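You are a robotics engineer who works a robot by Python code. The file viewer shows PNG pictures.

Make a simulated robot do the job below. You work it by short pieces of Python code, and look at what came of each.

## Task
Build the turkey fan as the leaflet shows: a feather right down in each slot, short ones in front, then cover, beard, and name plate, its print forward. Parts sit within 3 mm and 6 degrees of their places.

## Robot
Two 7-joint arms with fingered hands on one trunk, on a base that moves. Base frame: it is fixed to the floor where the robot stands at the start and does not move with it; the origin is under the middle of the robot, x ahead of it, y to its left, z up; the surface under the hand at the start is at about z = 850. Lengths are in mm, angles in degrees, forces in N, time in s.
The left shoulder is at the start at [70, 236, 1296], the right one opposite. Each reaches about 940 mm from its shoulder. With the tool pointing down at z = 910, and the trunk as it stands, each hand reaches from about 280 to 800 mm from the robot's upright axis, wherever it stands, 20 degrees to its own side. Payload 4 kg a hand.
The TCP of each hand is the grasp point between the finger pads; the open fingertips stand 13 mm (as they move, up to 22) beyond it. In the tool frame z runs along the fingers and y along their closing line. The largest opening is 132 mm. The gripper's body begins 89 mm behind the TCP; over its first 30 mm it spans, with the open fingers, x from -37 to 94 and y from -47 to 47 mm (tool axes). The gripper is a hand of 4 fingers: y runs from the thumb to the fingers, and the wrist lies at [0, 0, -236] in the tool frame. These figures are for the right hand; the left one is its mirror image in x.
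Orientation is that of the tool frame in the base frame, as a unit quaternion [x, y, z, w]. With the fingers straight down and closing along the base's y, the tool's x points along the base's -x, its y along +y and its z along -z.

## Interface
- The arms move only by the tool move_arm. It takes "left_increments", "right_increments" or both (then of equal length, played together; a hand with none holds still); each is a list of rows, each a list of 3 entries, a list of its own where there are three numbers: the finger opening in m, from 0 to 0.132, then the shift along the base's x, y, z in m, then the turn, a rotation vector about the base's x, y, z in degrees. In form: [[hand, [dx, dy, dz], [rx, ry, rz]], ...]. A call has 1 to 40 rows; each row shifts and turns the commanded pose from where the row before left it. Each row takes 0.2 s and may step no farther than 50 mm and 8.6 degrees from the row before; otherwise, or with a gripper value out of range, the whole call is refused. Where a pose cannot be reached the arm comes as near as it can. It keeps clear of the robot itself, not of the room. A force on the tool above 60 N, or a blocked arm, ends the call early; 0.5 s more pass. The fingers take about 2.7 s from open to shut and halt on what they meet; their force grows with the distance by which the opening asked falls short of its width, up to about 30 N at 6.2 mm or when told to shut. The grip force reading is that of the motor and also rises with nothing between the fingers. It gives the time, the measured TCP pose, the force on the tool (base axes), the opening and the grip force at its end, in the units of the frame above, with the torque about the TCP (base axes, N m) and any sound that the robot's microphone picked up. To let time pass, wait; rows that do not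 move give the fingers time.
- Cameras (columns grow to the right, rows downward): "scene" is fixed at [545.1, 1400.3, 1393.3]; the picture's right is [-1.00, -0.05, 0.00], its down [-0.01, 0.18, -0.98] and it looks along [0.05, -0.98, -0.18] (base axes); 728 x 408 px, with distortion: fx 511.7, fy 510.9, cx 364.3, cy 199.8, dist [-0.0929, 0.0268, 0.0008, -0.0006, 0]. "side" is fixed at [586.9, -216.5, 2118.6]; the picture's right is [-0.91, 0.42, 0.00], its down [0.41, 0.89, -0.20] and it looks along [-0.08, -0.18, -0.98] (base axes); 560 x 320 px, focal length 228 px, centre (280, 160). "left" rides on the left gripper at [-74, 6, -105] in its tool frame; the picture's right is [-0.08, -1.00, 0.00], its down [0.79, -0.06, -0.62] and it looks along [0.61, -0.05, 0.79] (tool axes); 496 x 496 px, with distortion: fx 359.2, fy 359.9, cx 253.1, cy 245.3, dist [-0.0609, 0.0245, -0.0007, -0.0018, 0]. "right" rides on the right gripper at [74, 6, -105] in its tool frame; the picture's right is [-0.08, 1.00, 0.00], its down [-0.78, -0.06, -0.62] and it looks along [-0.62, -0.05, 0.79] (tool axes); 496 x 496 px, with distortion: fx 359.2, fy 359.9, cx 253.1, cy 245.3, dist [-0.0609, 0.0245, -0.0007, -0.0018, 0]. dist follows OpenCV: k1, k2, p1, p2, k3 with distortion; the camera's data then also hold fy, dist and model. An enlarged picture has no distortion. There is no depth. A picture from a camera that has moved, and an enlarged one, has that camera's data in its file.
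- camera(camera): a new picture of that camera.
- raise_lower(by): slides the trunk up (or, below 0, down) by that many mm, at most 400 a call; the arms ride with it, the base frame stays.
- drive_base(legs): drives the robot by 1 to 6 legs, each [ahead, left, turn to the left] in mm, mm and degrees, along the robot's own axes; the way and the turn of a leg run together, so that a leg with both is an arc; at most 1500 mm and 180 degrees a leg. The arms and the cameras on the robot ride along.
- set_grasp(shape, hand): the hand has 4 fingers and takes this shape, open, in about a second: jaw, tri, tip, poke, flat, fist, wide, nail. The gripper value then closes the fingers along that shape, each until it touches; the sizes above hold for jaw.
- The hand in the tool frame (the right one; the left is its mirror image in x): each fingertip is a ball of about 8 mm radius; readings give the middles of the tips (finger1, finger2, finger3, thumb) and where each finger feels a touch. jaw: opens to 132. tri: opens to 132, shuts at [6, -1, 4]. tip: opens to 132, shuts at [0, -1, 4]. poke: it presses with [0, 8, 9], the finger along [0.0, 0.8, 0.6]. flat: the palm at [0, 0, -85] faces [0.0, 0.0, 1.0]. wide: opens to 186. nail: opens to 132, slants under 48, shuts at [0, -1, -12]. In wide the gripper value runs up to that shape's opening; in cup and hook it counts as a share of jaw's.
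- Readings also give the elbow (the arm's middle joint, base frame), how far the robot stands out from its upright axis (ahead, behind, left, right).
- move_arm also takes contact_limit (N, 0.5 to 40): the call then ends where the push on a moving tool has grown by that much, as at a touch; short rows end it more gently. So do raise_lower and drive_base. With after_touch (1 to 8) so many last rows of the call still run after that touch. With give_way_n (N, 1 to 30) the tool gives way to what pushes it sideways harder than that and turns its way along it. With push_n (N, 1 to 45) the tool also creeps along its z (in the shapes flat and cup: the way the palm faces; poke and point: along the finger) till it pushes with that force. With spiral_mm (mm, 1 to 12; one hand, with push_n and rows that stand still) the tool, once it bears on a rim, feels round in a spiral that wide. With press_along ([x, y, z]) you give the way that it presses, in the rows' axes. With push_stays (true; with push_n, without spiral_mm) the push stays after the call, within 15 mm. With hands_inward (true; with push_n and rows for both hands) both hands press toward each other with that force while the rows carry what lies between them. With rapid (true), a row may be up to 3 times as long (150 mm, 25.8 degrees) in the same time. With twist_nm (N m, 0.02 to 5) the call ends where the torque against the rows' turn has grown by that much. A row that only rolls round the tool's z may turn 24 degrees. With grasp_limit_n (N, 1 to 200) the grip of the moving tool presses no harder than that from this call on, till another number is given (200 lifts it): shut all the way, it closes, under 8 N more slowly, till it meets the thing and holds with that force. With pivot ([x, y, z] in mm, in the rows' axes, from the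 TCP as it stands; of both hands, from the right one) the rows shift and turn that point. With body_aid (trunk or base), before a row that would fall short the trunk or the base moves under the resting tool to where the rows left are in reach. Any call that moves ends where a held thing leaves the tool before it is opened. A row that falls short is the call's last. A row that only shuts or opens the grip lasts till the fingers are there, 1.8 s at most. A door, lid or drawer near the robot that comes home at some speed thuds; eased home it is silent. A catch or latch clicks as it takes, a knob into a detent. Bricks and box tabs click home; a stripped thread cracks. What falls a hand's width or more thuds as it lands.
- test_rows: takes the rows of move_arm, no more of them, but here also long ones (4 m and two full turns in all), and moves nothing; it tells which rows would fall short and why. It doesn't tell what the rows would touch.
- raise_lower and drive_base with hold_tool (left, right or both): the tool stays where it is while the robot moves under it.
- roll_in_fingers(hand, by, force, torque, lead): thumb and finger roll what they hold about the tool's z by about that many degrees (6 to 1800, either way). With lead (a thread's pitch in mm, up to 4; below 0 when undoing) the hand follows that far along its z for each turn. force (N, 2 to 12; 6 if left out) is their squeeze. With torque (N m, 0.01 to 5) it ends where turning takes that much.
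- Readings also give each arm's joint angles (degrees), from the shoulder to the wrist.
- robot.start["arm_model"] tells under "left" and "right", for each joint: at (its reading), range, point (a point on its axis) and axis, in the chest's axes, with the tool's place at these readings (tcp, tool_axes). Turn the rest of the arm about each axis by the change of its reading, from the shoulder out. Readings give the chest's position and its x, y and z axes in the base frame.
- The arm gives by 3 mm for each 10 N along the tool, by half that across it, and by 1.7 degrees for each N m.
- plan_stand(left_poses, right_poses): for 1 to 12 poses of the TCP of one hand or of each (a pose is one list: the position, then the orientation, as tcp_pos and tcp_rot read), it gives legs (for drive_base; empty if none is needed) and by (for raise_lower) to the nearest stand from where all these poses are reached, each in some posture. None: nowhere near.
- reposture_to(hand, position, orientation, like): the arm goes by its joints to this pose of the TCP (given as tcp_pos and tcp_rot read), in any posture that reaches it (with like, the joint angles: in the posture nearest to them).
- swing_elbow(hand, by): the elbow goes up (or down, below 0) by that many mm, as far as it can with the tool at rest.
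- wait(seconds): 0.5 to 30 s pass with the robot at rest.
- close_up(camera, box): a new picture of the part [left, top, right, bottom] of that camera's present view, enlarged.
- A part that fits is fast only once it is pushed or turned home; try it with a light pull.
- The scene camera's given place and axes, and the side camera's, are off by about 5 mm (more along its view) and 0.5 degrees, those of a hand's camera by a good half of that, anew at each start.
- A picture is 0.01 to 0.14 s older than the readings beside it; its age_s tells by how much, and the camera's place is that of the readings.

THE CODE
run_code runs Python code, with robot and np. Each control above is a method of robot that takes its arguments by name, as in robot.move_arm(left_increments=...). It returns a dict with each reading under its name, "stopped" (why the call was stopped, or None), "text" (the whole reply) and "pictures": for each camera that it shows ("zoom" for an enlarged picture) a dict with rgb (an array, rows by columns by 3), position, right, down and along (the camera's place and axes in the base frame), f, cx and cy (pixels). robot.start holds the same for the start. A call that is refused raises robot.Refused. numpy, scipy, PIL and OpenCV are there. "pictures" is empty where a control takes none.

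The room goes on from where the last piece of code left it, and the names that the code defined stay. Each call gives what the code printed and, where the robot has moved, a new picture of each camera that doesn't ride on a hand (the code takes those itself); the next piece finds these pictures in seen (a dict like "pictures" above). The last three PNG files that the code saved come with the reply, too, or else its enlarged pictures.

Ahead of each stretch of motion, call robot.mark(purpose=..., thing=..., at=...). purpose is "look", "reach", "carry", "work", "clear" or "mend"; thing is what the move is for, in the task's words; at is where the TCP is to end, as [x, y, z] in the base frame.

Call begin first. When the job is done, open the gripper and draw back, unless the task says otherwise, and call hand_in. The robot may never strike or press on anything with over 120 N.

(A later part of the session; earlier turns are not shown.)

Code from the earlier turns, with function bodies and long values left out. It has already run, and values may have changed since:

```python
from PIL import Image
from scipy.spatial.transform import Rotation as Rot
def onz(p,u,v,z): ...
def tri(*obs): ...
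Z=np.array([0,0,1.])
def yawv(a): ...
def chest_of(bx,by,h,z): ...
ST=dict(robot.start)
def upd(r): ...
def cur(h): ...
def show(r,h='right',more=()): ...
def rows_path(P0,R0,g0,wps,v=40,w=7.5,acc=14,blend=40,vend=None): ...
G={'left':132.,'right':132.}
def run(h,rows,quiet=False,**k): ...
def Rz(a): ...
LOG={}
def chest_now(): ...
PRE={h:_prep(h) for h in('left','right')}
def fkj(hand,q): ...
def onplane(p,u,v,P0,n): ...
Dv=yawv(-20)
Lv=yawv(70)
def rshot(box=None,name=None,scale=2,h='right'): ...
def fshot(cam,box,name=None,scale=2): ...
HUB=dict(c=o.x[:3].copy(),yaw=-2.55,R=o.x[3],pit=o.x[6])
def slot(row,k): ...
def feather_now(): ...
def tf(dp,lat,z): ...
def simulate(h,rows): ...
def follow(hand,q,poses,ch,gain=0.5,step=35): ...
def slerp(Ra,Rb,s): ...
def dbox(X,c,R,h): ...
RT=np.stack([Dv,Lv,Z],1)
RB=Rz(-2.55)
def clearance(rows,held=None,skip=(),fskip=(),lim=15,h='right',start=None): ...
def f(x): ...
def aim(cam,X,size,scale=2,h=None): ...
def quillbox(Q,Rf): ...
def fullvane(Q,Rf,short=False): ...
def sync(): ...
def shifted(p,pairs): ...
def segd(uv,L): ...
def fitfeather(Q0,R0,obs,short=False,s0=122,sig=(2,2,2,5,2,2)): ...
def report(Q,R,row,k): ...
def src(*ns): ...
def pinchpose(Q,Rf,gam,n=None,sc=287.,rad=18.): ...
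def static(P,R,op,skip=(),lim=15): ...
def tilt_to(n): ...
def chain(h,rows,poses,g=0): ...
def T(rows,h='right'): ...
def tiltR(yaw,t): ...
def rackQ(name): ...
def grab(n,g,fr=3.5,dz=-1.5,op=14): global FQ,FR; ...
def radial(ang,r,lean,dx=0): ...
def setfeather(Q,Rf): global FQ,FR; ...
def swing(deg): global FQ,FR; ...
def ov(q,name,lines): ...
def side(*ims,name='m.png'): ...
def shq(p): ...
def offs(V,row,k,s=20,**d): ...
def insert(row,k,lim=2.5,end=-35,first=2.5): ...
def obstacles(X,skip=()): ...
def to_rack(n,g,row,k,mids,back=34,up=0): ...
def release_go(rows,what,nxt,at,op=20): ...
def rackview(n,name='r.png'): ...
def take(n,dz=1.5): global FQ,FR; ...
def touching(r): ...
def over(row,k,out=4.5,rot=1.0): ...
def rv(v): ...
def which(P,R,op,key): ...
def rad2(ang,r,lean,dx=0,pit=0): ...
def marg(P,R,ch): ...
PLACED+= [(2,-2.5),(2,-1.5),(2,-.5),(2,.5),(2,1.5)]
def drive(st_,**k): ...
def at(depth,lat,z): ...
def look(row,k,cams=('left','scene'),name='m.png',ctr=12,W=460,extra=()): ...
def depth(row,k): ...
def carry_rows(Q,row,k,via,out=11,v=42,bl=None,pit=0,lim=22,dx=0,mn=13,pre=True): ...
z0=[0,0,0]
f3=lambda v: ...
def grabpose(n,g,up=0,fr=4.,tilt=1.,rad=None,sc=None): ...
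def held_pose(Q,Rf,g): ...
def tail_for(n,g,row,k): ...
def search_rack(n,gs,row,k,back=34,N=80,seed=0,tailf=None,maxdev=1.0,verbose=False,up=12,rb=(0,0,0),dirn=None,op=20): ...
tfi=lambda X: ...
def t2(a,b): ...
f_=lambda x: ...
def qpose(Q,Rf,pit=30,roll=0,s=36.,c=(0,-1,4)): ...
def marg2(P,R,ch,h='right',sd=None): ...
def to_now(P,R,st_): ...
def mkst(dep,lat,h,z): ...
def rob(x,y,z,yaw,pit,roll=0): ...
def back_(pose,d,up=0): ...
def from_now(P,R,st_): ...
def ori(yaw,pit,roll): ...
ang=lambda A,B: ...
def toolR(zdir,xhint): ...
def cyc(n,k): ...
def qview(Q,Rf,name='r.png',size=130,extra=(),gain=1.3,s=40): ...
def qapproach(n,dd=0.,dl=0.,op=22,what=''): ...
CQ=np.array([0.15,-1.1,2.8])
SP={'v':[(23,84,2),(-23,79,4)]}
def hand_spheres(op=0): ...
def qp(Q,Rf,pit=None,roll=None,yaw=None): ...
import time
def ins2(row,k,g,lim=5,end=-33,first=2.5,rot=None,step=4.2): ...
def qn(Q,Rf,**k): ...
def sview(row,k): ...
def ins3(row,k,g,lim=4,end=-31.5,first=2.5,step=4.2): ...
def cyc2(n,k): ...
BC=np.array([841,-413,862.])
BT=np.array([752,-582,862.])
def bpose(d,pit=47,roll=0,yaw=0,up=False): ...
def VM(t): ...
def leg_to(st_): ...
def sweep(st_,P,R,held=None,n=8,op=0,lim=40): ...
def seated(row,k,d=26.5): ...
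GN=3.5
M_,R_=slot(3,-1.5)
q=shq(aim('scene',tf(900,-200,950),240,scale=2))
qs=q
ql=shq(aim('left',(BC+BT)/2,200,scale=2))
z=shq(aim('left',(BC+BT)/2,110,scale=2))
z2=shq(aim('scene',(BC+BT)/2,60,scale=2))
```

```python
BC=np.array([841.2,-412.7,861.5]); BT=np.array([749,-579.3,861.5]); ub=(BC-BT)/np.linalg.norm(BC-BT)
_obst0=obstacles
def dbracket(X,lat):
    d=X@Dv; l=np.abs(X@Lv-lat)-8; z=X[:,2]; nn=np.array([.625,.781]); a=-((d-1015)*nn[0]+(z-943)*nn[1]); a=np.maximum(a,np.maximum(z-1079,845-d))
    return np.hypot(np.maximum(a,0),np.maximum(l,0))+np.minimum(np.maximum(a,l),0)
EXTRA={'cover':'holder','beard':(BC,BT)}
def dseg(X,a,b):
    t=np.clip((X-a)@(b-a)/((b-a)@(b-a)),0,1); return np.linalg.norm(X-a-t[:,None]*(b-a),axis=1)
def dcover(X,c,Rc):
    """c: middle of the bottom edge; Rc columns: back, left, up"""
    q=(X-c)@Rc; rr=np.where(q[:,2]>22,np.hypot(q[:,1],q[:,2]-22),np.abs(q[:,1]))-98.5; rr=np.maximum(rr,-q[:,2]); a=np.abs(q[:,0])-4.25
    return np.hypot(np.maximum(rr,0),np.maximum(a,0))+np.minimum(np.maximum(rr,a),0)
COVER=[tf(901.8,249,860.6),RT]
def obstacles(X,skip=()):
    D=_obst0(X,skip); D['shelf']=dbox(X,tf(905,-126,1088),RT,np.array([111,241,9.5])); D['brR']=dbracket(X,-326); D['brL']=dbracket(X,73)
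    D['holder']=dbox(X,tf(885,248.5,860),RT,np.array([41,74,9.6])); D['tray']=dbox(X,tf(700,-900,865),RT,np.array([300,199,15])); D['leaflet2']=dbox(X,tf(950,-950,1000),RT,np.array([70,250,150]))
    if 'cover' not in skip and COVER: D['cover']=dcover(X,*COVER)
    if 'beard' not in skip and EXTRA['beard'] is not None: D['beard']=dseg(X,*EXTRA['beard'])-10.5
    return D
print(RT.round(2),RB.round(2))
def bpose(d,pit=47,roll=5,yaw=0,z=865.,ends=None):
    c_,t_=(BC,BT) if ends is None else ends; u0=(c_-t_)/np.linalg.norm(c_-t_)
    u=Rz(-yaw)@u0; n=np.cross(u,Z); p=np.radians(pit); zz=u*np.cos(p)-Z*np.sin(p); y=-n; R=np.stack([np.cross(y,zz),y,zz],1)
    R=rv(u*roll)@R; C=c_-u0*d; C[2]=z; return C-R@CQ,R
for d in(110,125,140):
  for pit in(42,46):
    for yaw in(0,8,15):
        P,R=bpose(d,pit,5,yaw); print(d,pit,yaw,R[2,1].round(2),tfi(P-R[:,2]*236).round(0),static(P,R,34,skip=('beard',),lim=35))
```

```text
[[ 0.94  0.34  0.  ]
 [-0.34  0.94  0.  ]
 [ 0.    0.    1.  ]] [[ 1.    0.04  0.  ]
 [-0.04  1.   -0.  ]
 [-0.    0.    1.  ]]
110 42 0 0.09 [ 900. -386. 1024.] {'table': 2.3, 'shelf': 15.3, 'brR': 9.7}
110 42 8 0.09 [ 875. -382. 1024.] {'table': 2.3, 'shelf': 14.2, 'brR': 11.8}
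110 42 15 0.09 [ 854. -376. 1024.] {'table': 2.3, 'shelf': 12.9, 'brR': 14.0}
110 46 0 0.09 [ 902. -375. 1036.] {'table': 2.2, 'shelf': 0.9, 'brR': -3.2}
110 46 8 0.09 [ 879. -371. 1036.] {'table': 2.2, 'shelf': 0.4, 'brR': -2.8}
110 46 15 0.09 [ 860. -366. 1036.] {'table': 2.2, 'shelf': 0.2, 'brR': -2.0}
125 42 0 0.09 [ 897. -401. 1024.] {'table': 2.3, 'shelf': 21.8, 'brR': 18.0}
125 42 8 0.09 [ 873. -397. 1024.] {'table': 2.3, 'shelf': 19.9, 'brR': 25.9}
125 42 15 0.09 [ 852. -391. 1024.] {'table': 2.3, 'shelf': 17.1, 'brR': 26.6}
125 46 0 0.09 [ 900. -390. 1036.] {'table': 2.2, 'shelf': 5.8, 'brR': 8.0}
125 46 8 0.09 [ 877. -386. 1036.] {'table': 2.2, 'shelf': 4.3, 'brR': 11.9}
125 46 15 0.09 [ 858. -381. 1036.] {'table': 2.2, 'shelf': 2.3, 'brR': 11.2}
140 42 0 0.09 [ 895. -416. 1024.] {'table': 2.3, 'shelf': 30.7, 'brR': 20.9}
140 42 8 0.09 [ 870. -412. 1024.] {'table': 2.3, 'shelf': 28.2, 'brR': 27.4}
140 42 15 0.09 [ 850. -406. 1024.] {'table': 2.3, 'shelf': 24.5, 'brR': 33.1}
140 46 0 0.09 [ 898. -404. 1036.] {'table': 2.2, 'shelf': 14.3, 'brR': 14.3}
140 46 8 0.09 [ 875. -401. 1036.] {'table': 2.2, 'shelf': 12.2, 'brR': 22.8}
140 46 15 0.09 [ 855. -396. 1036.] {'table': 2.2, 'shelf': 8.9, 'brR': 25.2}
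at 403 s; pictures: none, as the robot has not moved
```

```python
def armclear(hand,q,ch,lim=60,skip=('table','plate','cradles')):
    p,r,pts,J=fkj(hand,np.array(q,float)); W=pts@ch[1].T+ch[0]
    F=W[3]+(W[5]-W[3])*np.linspace(0,1,12)[:,None]; U=W[1]+(W[3]-W[1])*np.linspace(0,1,10)[:,None]
    X=np.vstack([F,U]); rad=np.r_[np.linspace(55,44,12),np.full(10,58)]
    return {k:round(float((v-rad).min())) for k,v in obstacles(X).items() if (v-rad).min()<lim and k not in skip}
Pb,Rb=bpose(120,41,5,4)
uL=yawv(87.5); LC=np.array([500,-378,861.5]); LAY=(LC,LC-uL*190)
Pl,Rl=bpose(120,41,5,4,ends=LAY)
Pe=Pb-ub*85+Z*18; Pin=tf(640,-320,930)
bposes=[(Pin,slerp(Rl,Rb,.4)),(Pe,Rb),(Pb,Rb),(Pb+Z*12-ub*40-Dv*80,Rb),(Pl+Z*12,Rl),(Pl,Rl)]
print(static(Pl,Rl,34,lim=40),static(Pe,Rb,44,lim=40),static(Pin,bposes[0][1],44,lim=40))
res=[]
for dep in(90,120,145):
  for lat in(-180,-260,-340):
    for h in(-20,-5,10):
      for z in(1400,1340,1280):
        ch=chest_of(*mkst(dep,lat,h,z)); o=follow('right',[75,40,-110,80,-20,25,-40],[bposes[0]]+bposes,ch)[1:]
        if max(x[1] for x in o)>4: continue
        ac=min([60]+[v for x in o for v in armclear('right',x[0],ch).values()])
        res.append((min(x[2] for x in o),ac,min(x[3] for x in o),dep,lat,h,z,o[2][0][3],o[2][4][2]))
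for r_ in sorted(res,key=lambda r_:-min(r_[0],r_[1]))[:25]: print(np.round(r_,0))
```

```text
{'table': 2.3, 'rackA': 14.0} {'table': 19.8, 'rackA': 15.2, 'brR': 36.5, 'beard': 19.2} {}
[  21.   19.  103.  145. -340.   10. 1280.   64. 1199.]
[  26.   17.   98.  120. -340.   10. 1280.   56. 1196.]
[  22.   16.  113.  145. -260.   10. 1280.   68. 1209.]
[  27.   16.   63.  145. -340.   -5. 1280.   39. 1184.]
[  30.   15.   90.   90. -340.   10. 1280.   42. 1190.]
[  27.   15.  109.  120. -260.   10. 1280.   59. 1204.]
[  31.   15.   79.  145. -260.   -5. 1280.   46. 1191.]
[  28.   15.   96.  145. -340.   10. 1340.   54. 1224.]
[  32.   14.   90.  120. -340.   10. 1340.   44. 1219.]
[  29.   13.  107.  145. -260.   10. 1340.   58. 1234.]
[  27.   12.  119.  145. -180.   10. 1280.   67. 1217.]
[  32.   11.  102.   90. -260.   10. 1280.   47. 1197.]
[  27.   11.   85.  145. -340.   10. 1400.   39. 1243.]
[  33.   10.  101.  120. -260.   10. 1340.   49. 1228.]
[  31.    9.  115.  120. -180.   10. 1280.   59. 1210.]
[  33.    9.   89.  145. -180.   -5. 1280.   48. 1196.]
[  19.    8.   68.  120. -260.   -5. 1280.   31. 1185.]
[  11.    6.   76.   90. -340.   10. 1340.   23. 1205.]
[  33.    6.  114.  145. -180.   10. 1340.   58. 1243.]
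[  19.    6.   66.  145. -260.   -5. 1340.   31. 1211.]
[  32.    6.   97.  145. -260.   10. 1400.   44. 1252.]
[   4.    9.   46.  120. -340.   -5. 1280.   17. 1171.]
[  34.    4.  109.   90. -180.   10. 1280.   46. 1201.]
[  20.    3.   91.   90. -260.   10. 1340.   32. 1215.]
[  36.    2.  109.  120. -180.   10. 1340.   48. 1234.]
at 403 s; pictures: none, as the robot has not moved
```

```python
res=[]
for d,pit in((120,41),(132,39.5)):
  Pb,Rb=bpose(d,pit,5,4); Pl,Rl=bpose(d,pit,5,4,ends=LAY); Pe=Pb-ub*(200-d)+Z*16
  bposes=[(Pin,slerp(Rl,Rb,.4)),(Pe,Rb),(Pb,Rb),(Pb+Z*12-ub*40-Dv*80,Rb),(Pl+Z*12,Rl),(Pl,Rl)]
  for dep in(100,140):
   for lat in(-280,-360,-440):
    for h in(-10,5,20):
      for z in(1360,1280,1200):
        ch=chest_of(*mkst(dep,lat,h,z)); o=follow('right',[75,40,-110,80,-20,25,-40],[bposes[0]]+bposes,ch)[1:]
        if max(x[1] for x in o)>4: continue
        acs=[min([60]+list(armclear('right',x[0],ch).values())) for x in o]
        res.append((min(x[2] for x in o),min(acs),np.argmin(acs),min(x[3] for x in o),d,dep,lat,h,z,o[2][0][3],o[2][4][2]))
for r_ in sorted(res,key=lambda r_:-min(r_[0]*1.5,r_[1]))[:28]: print(np.round(r_,0))
```

```text
[  27.   33.    2.   88.  132.  100. -360.    5. 1200.   51. 1150.]
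[  28.   33.    2.   72.  132.  100. -440.    5. 1200.   40. 1144.]
[  26.   33.    2.  104.  132.  100. -440.   20. 1280.   55. 1193.]
[  27.   33.    2.   55.  132.  140. -360.  -10. 1200.   39. 1145.]
[  26.   33.    2.   91.  132.  140. -360.    5. 1280.   56. 1189.]
[  29.   33.    2.   75.  132.  140. -440.    5. 1280.   46. 1181.]
[  23.   33.    2.   83.  132.  140. -440.    5. 1200.   58. 1146.]
[  27.   32.    2.  100.  132.  100. -280.    5. 1200.   55. 1155.]
[  24.   32.    2.  114.  132.  100. -360.   20. 1280.   61. 1204.]
[  29.   32.    2.   71.  132.  140. -280.  -10. 1200.   47. 1150.]
[  28.   32.    2.  101.  132.  140. -440.   20. 1360.   54. 1231.]
[  25.   31.    2.  102.  132.  140. -280.    5. 1280.   61. 1197.]
[  21.   33.    2.  121.  132.  100. -280.   20. 1200.   72. 1168.]
[  25.   30.    2.   79.  132.  100. -360.    5. 1280.   37. 1183.]
[  20.   33.    2.  110.  132.  100. -440.   20. 1200.   65. 1155.]
[  20.   30.    2.  123.  132.  140. -280.   20. 1280.   75. 1226.]
[  19.   33.    2.  108.  132.  140. -280.    5. 1200.   70. 1158.]
[  19.   33.    2.   97.  132.  140. -360.    5. 1200.   66. 1152.]
[  26.   29.    2.  120.  132.  100. -280.   20. 1280.   63. 1215.]
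[  24.   29.    2.   91.  132.  100. -440.   20. 1360.   36. 1220.]
[  27.   29.    2.  111.  132.  140. -360.   20. 1360.   61. 1245.]
[  19.   33.    2.  110.  132.  140. -440.   20. 1280.   68. 1199.]
[  32.   28.    2.   92.  132.  100. -280.    5. 1280.   44. 1190.]
[  27.   28.    2.   77.  132.  140. -360.    5. 1360.   39. 1219.]
[  18.   33.    2.  119.  132.  100. -360.   20. 1200.   70. 1162.]
[  33.   27.    2.  104.  132.  100. -360.   20. 1360.   46. 1233.]
[  18.   33.    2.  118.  132.  140. -360.   20. 1280.   73. 1212.]
[  20.   26.    2.   59.  132.  140. -280.  -10. 1280.   32. 1181.]
at 403 s; pictures: none, as the robot has not moved
```

```python
qa=shq(fshot('scene',[340,170,728,408],None,2)); qb=shq(fshot('side',[260,60,560,320],None,2))
bx,by,h=ST['robot x, y, heading']; th=np.linspace(0,2*np.pi,40)
circ=lambda r,z:np.stack([bx+r*np.cos(th),by+r*np.sin(th),np.full(40,z)],1)
ov(qa,'a.png',[np.array([tf(321,l,850.5) for l in(-1500,900)]),np.array([tf(321,l,0) for l in(-1500,900)])]+[np.array([tf(350,l,z) for z in(0,820)]) for l in(-700,400)])
ov(qb,'b.png',[circ(300,200),circ(5,200),np.array([tf(321,l,850.5) for l in(-900,500)])])
```

```text
at 403 s; pictures: a.png, b.png
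```

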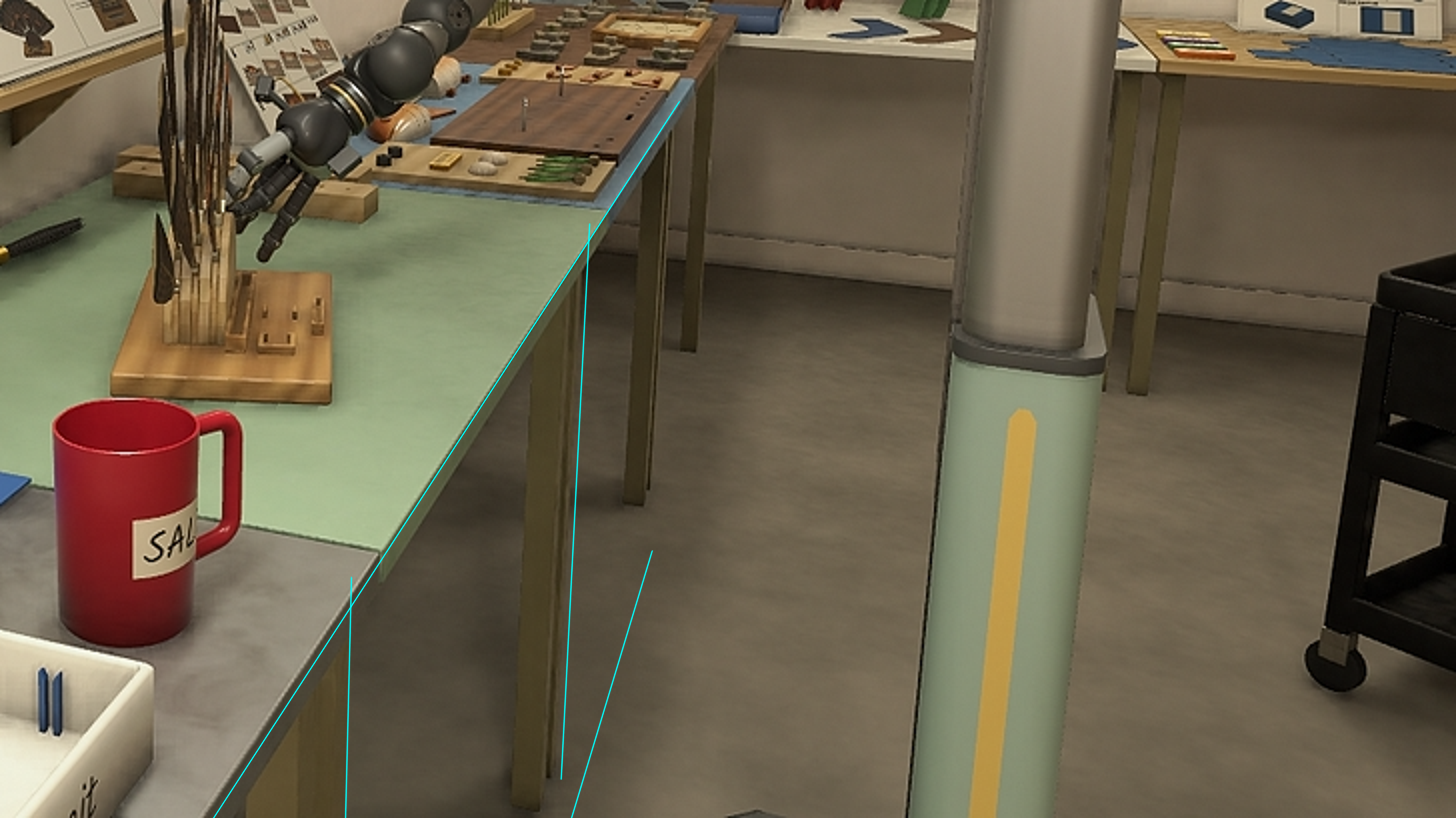

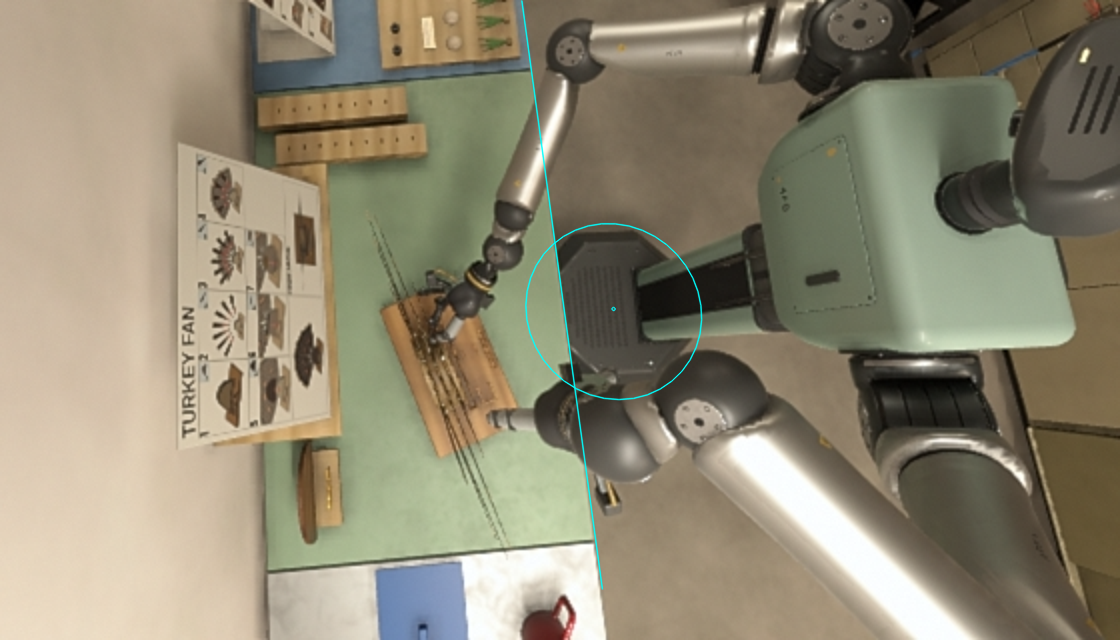

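```python
S3=mkst(130,-295,5,1285)
BD,BP,BR,BY=132,40,6,4
Pb,Rb=bpose(BD,BP,BR,BY); Pl,Rl=bpose(BD,BP,BR,BY,ends=LAY); Pe=Pb-ub*(200-BD)+Z*16
Pin=tf(640,-320,950); Rin=slerp(Rl,Rb,.6)
P,R=sync(); Pp,Rp=to_now(Pin,Rin,S3); print(Pp,Rot.from_matrix(Rp@R.T).as_rotvec(degrees=True))
wps=[(P-R[:,2]*26+[-14,0,0],R,20,18),(P+[-120,-60,60],slerp(R,Rp,.2),30),(Pp,Rp,46)]
rows=rows_path(P,R,20,wps,v=38,w=7.5,acc=9,blend=[15,60]); print(T(rows)); print(clearance(rows,start=(P,R,20),lim=25)); print(sweep(S3,Pp,Rp,op=46), leg_to(S3))
o=follow('right',ST['right_joint angles'],simulate('right',rows)[::3]+[(Pp,Rp)],chest_now())
for x in o: print(x[0].round(0),np.round(x[1:4],0))
ch=chest_of(*S3); o2=follow('right',o[-1][0],[(Pin,Rin),(Pe,Rb),(Pb,Rb),(Pb+Z*12-ub*40-Dv*80,Rb),(Pl+Z*12,Rl),(Pl,Rl)],ch)
for x in o2: print(x[0].round(0),np.round(x[1:4],0),x[4].round(0),armclear('right',x[0],ch))
```

```text
[ 282.48 -491.63 1120.8 ] [ 84.11  59.42 -67.87]
22 rows: every row is in reach
{('hand', 'plate'): (19.3, 1), ('hand', 'hub'): (11.0, 1), ('hand', (2, -2.5)): (12.9, 1), ('hand', (2, -1.5)): (7.0, 1), ('hand', (3, -0.5)): (11.9, 1), ('hand', (3, -1.5)): (4.3, 1)}
({}, array([ 491.96, -519.59, 1120.8 ])) [96.98812216480897, -215.51537631128716, 28.0]
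[  66.   21. -114.   83.    4.  -23. -135.] [ 0. 32. 65.]
[  67.   31. -112.   98.    2.  -27. -132.] [ 0. 34. 72.]
[  66.   46. -106.  112.   -7.  -27. -112.] [ 0. 32. 85.]
[  66.   56. -101.  118.  -16.  -21.  -90.] [  0.  26. 103.]
[ 67.  65. -97. 121. -22. -12. -70.] [  0.  23. 113.]
[ 67.  75. -94. 122. -26.  -1. -51.] [  0.  22. 121.]
[ 67.  83. -92. 122. -28.  11. -34.] [  0.  22. 126.]
[ 67.  86. -92. 121. -28.  16. -26.] [  0.  23. 128.]
[ 67.  86. -91. 121. -28.  16. -27.] [  0.  23. 128.]
[ 66.  86. -91. 121. -28.  16. -26.] [  0.  23. 128.] [ 194. -891. 1263.] {}
[ 69.  53. -92.  61. -31.  34. -30.] [  0.  29. 108.] [ 352. -792. 1203.] {}
[ 69.  43. -92.  53. -29.  33. -29.] [ 0. 41. 96.] [ 386. -745. 1187.] {'shelf': 30, 'brR': 38}
[ 63.  61. -88.  83. -27.  21. -25.] [  0.  53. 105.] [ 313. -825. 1200.] {'shelf': 54}
[ 63.  73. -94. 104. -34.  27. -44.] [  0.  40. 118.] [ 255. -865. 1226.] {}
[ 62.  72. -94. 103. -33.  27. -45.] [  0.  41. 124.] [ 259. -863. 1221.] {}
at 403 s; pictures: scene, side
```

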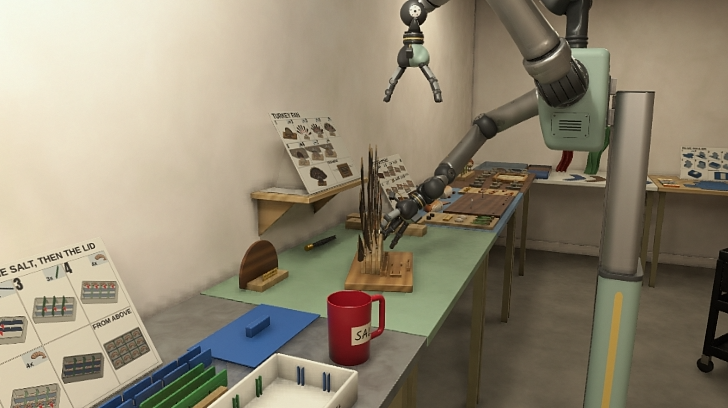

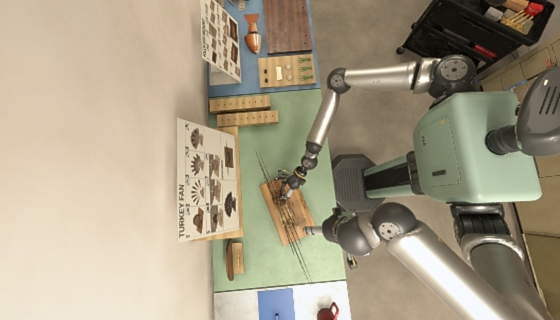

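```python
robot.mark(purpose='clear',thing='last short feather',at=[float(x) for x in wps[0][0]])
run('right',[[0.020,z0,z0]],quiet=True); sync(); M_,R_=slot(3,-1.5)
pr=aim('right',M_+R_[:,0]*10,70,scale=2); a=ov(shq(pr),None,[]); Image.fromarray(np.clip(a*1.25,0,255).astype(np.uint8)).save('a.png'); print(pr['f'])
n=len(rows); w=np.sin(np.pi*(np.arange(n)+.5)/n)**2; w/=w.sum()
lrows=[[0.132,f3(np.array([-45,15,25.])*k),z0] for k in w]; print(T(lrows,'left'))
```

```text
5086.2
22 rows: every row is in reach
at 405 s; pictures: scene, side, a.png
```

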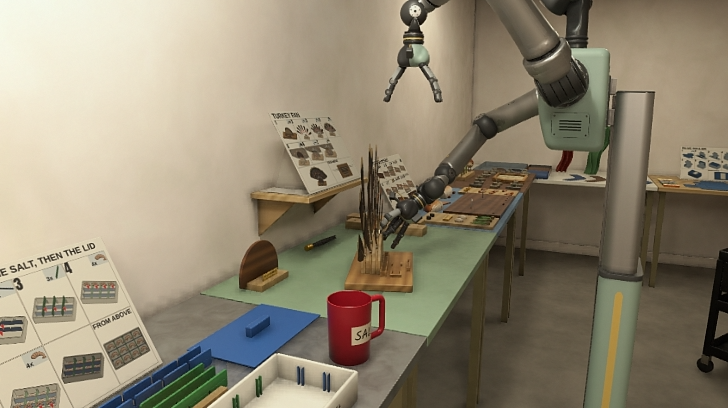

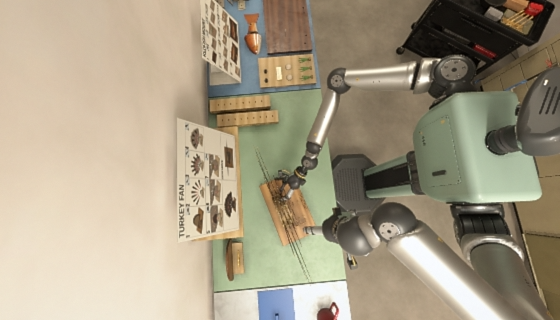

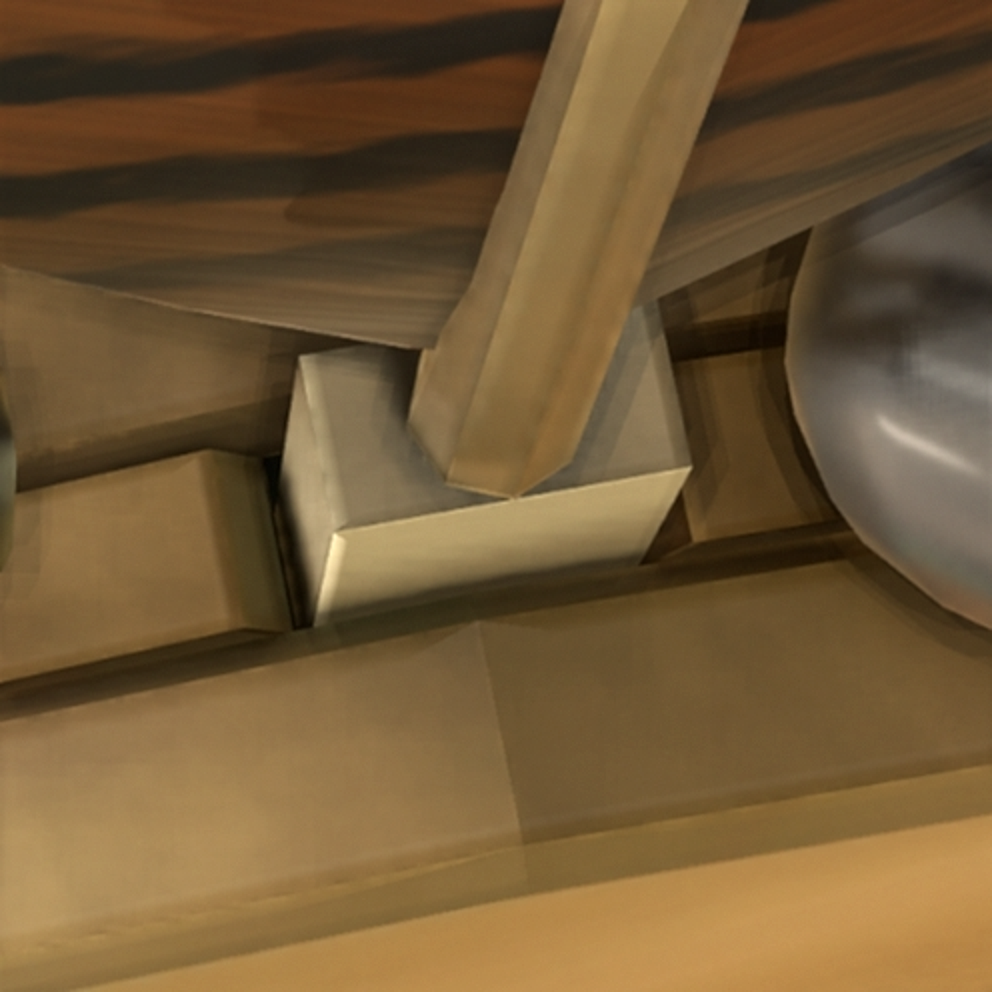

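```python
robot.mark(purpose='reach',thing='beard',at=[float(x) for x in Pp])
r=upd(robot.move_arm(right_increments=rows,left_increments=lrows)); G['right']=46.; show(r); time.sleep(2)
ql=shq(aim('left',np.array([510,-181,880.]),150,scale=2)); LOG['cr1']=ql; Image.fromarray(ql['rgb']).save('a.png')
qs=shq(aim('scene',np.array([530,-181,900.]),70,scale=2)); LOG['cr2']=qs; Image.fromarray(qs['rgb']).save('b.png')
p=rshot([0,0,496,496],None,2,'right'); Image.fromarray(p['rgb']).save('c.png')
```

```text
stop: None | t 409.9 | P [ 279.7 -487.9 1121.7] x [-0.546, -0.352, -0.761] z [0.544, 0.542, -0.641] | F [0.0, -0.9, -0.2] T [-0.05, 0.0, -0.01] | w 43.4 g 0.1 | q [72.6, 86.1, -97.6, 121.8, -27.9, 15.4, -26.1]
   > left joints allow a turn about the tool's z of: [160.0, -180.0]
   > right joints allow a turn about the tool's z of: [190.0, -140.0]
at 410 s; pictures: scene, side, a.png, b.png, c.png
```

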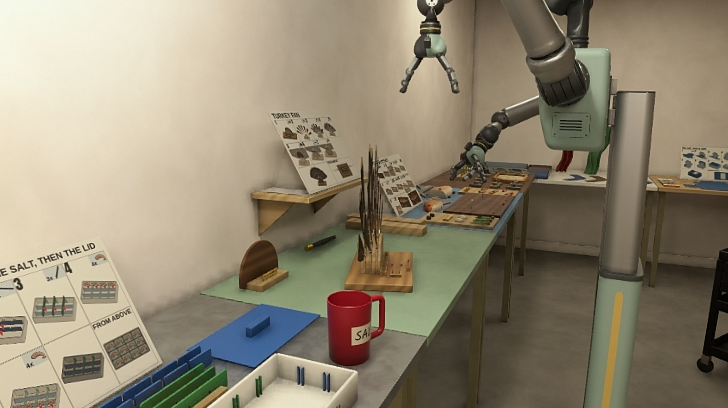

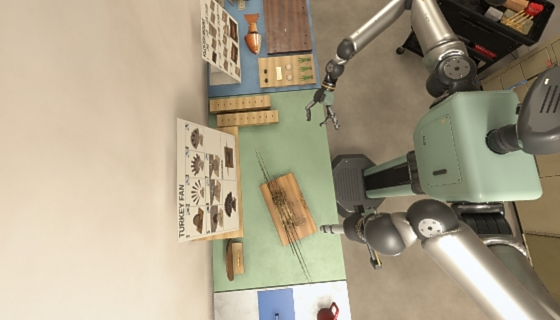

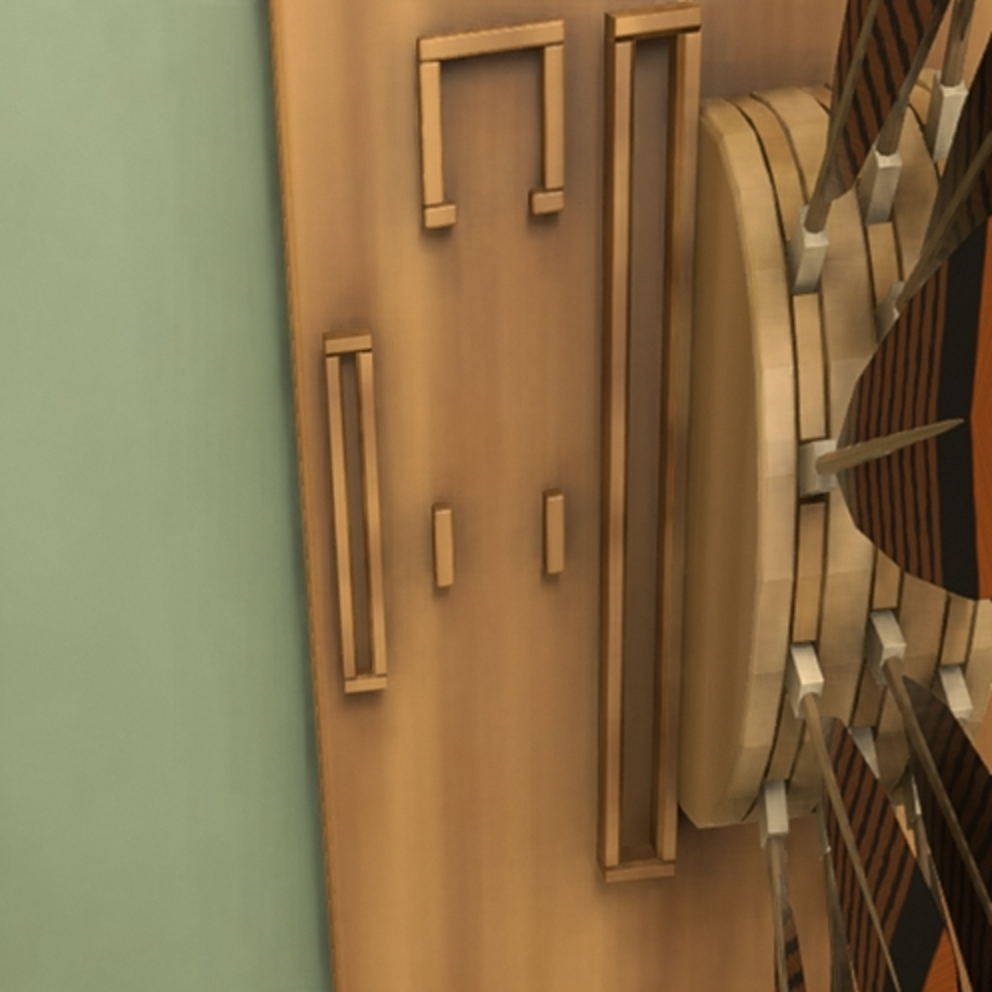

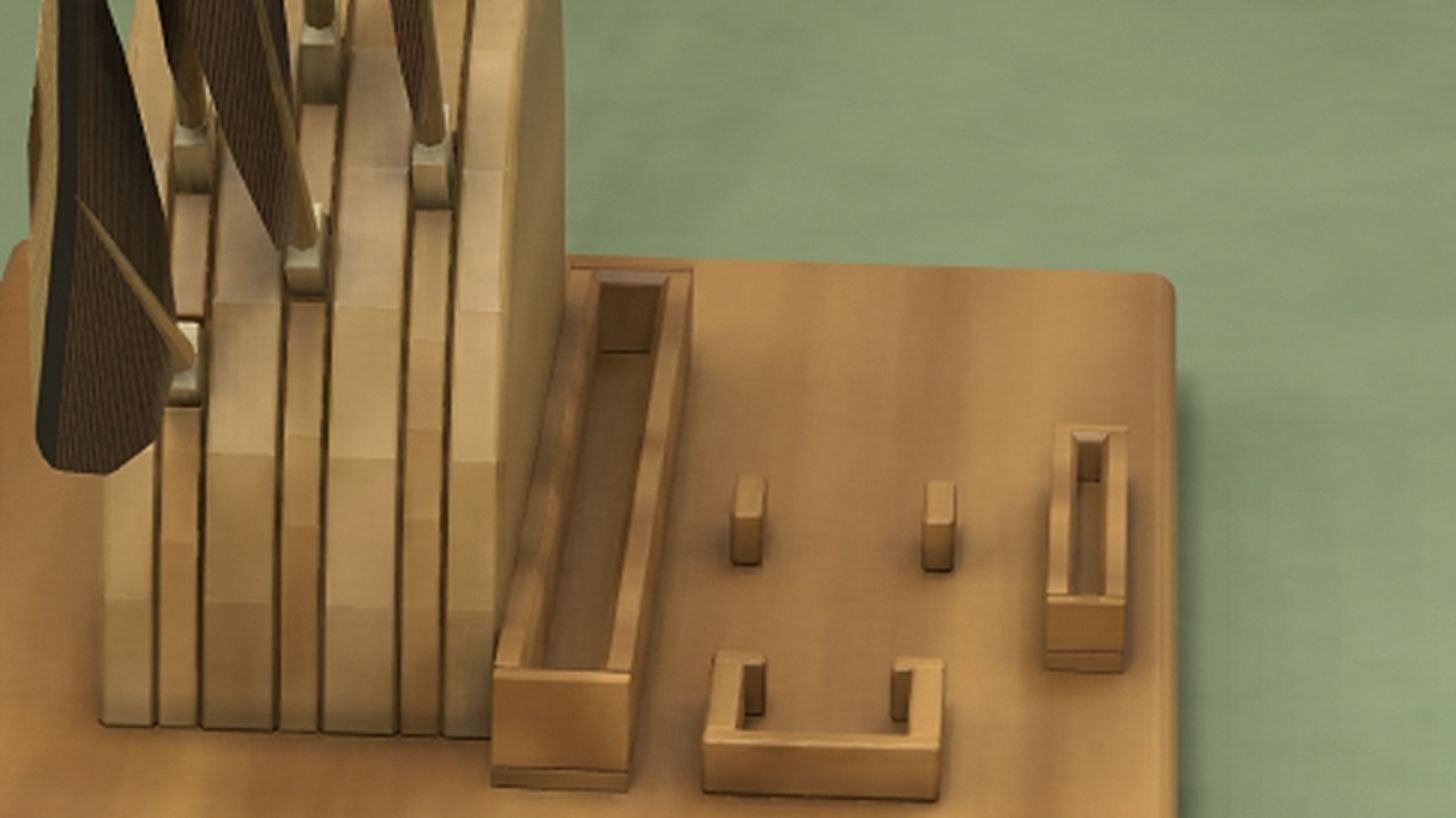

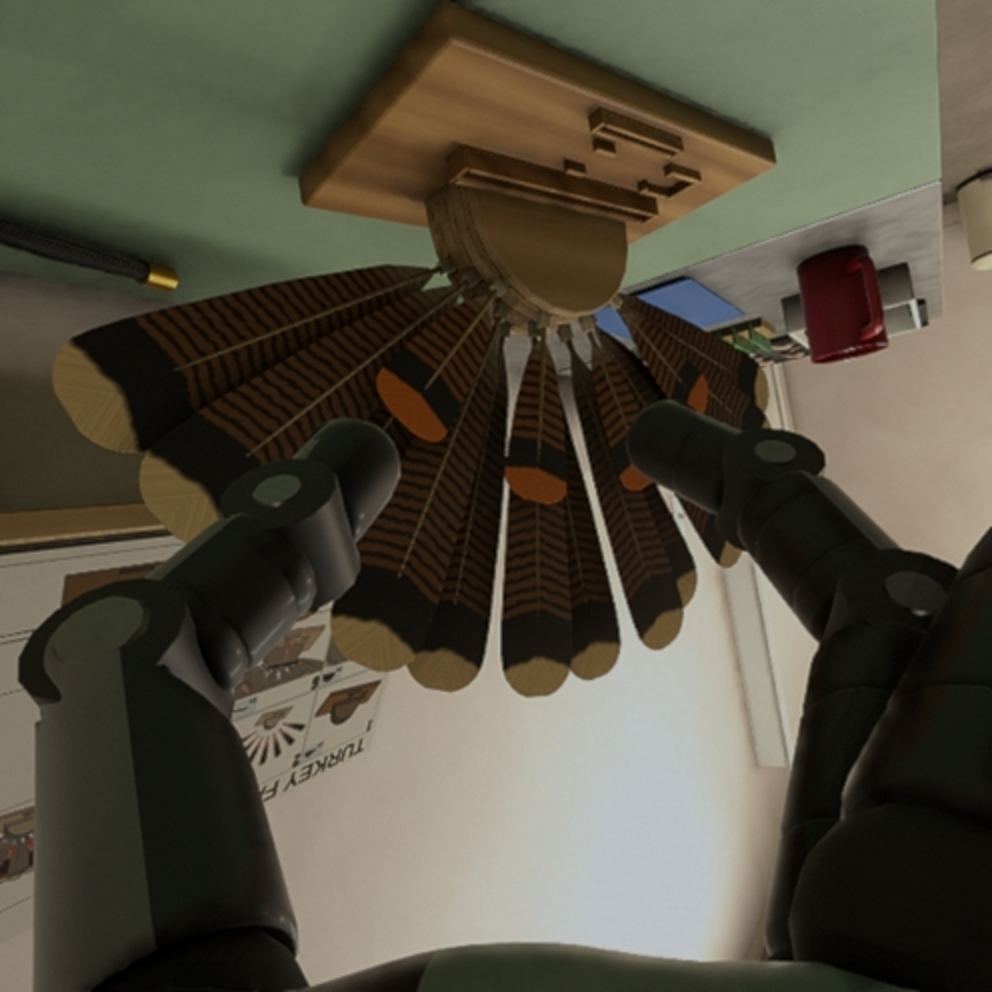

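```python
pts={'groove L back':((700,5),(495,667)),'groove L front':((607,14),(630,672)),'groove R back':((675,868),(572,256)),'groove R front':((604,873),(692,259)),
'U L back':((562,19),(703,743)),'U L front':((418,37),(941,748)),'U R back':((564,207),(718,652)),'U R front':((424,222),(945,659)),'U R back in':((531,211),(767,654)),'U R front in':((455,219),(894,658)),
'post back L':((553,491),(746,514)),'post back R':((553,569),(751,476)),'post front L':((442,504),(938,521)),'post front R':((445,582),(940,481)),
'name L back':((371,334),(1046,601)),'name L front':((325,338),(1124,603)),'name R back':((386,684),(1057,424)),'name R front':((344,690),(1128,426))}
hf=lambda X:(np.array(X)-[HUB['c'][0],HUB['c'][1],0])@RB
for k,(a,b) in pts.items():
    X,e=tri((ql,*a),(qs,*b)); print('%-16s'%k,X.round(1),'hub frame',hf(X).round(1),e)
p=shq(aim('right',HUB['c']+[-20,0,55],95,scale=2)); LOG['fanR']=p
a=ov(p,None,[quillbox(*seated(*e))[1] for e in PLACED]); Image.fromarray(np.clip(a[::-1,::-1]*1.7,0,255).astype(np.uint8)).save('a.png')
p=shq(aim('right',HUB['c']+[-20,0,170],400,scale=2))
a=ov(p,None,[fullvane(*seated(*e),e[0]==3)[3:-3] for e in PLACED]); Image.fromarray(np.clip(a[::-1,::-1]*1.5,0,255).astype(np.uint8)).save('b.png')
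```

```text
groove L back    [564.9 -77.1 892.2] hub frame [-47.8 104.5 892.2] [0.3, 0.3]
groove L front   [544.4 -75.5 892.1] hub frame [-68.4 105.2 892.1] [0.6, 0.6]
groove R back    [ 555.9 -284.8  892.8] hub frame [ -47.6 -103.4  892.8] [0.4, 0.4]
groove R front   [ 535.9 -283.   893.1] hub frame [ -67.6 -102.5  893.1] [0.1, 0.1]
U L back         [534.5 -75.7 881.6] hub frame [-78.2 104.5 881.6] [0.3, 0.3]
U L front        [500.3 -73.8 882.2] hub frame [-112.5  104.9  882.2] [0.4, 0.4]
U R back         [ 532.7 -114.7  882.5] hub frame [-78.3  65.5 882.5] [0.7, 0.7]
U R front        [ 498.6 -112.4  882.7] hub frame [-112.5   66.3  882.7] [0.3, 0.3]
U R back in      [ 525.  -114.3  882.3] hub frame [-86.   65.6 882.3] [0.3, 0.3]
U R front in     [ 506.2 -113.   882.5] hub frame [-104.8   66.   882.5] [0.4, 0.4]
post back L      [ 527.5 -180.   882.8] hub frame [-80.6  -0.  882.8] [0.1, 0.1]
post back R      [ 526.6 -199.8  882.6] hub frame [-80.6 -19.8 882.6] [0.1, 0.1]
post front L     [ 498.  -178.6  882.7] hub frame [-110.1    0.1  882.7] [0.3, 0.3]
post front R     [ 497.3 -198.5  882.8] hub frame [-109.9  -19.8  882.8] [0.3, 0.3]
name L back      [ 483.  -134.8  884.5] hub frame [-127.    43.2  884.5] [0.4, 0.4]
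name L front     [ 471.4 -133.9  884.8] hub frame [-138.7   43.6  884.8] [0.4, 0.4]
name R back      [ 478.6 -222.3  885. ] hub frame [-127.6  -44.4  885. ] [0.6, 0.6]
name R front     [ 467.1 -222.1  884.9] hub frame [-139.1  -44.8  884.9] [0.4, 0.4]
at 410 s; pictures: a.png, b.png
```

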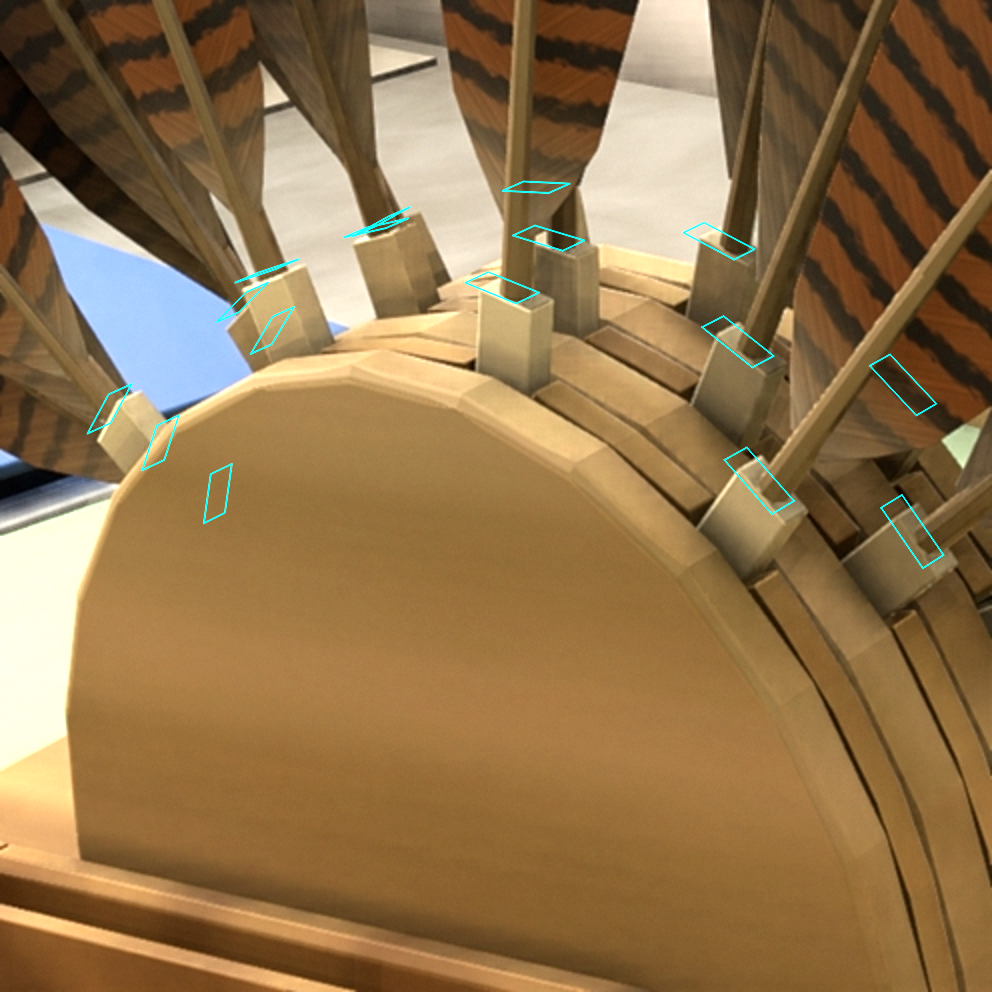

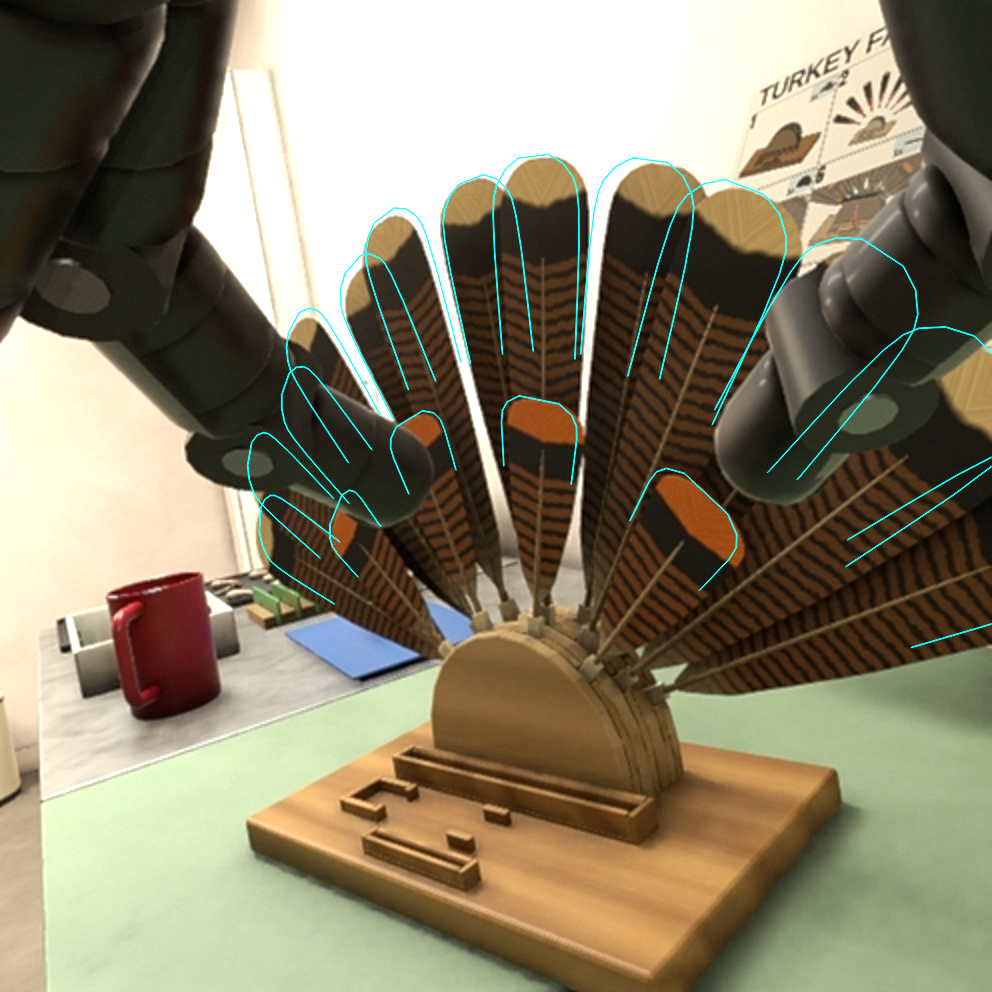

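```python
robot.mark(purpose='reach',thing='beard',at=[float(x) for x in Pin])
r=drive(S3)
dz=S3[3]-ST['chest position'][2]; r=upd(robot.raise_lower(by=float(dz))); show(r); time.sleep(2)
P,R=sync(); print(tfi(P),ST['right_elbow'],ST['chest position'],cur('left')[0])
p=rshot([0,0,496,496],None,2,'right'); ov(shq(p),'a.png',[np.array([BC,BT])])
```

```text
stop: None | t 412.3 | P [ 489.8 -516.9 1120.1] x [-0.319, -0.563, -0.762] z [0.228, 0.735, -0.639] | F [0.5, -0.1, 0.1] T [0.0, 0.01, -0.01] | w 43.4 g 0.0 | q [72.5, 86.1, -97.6, 121.7, -27.7, 15.7, -26.1]
  base [17.9, -324.9, 5.2] [22.1, -324.3, 1455.5]
stop: None | t 415.0 | P [ 489.9 -517.7  950.3] x [-0.318, -0.562, -0.763] z [0.23, 0.735, -0.638] | F [0.1, -0.5, -0.9] T [0.02, 0.03, -0.01] | w 43.4 g 0.0 | q [70.8, 86.1, -95.8, 121.5, -27.9, 15.8, -26.2]
[ 635.8 -319.4  951.9] [189.7, -886.5, 1267.3] [22.1, -323.4, 1287.2] [ 430.   -88.2 1265.4]
at 415 s; pictures: scene, side, a.png
```

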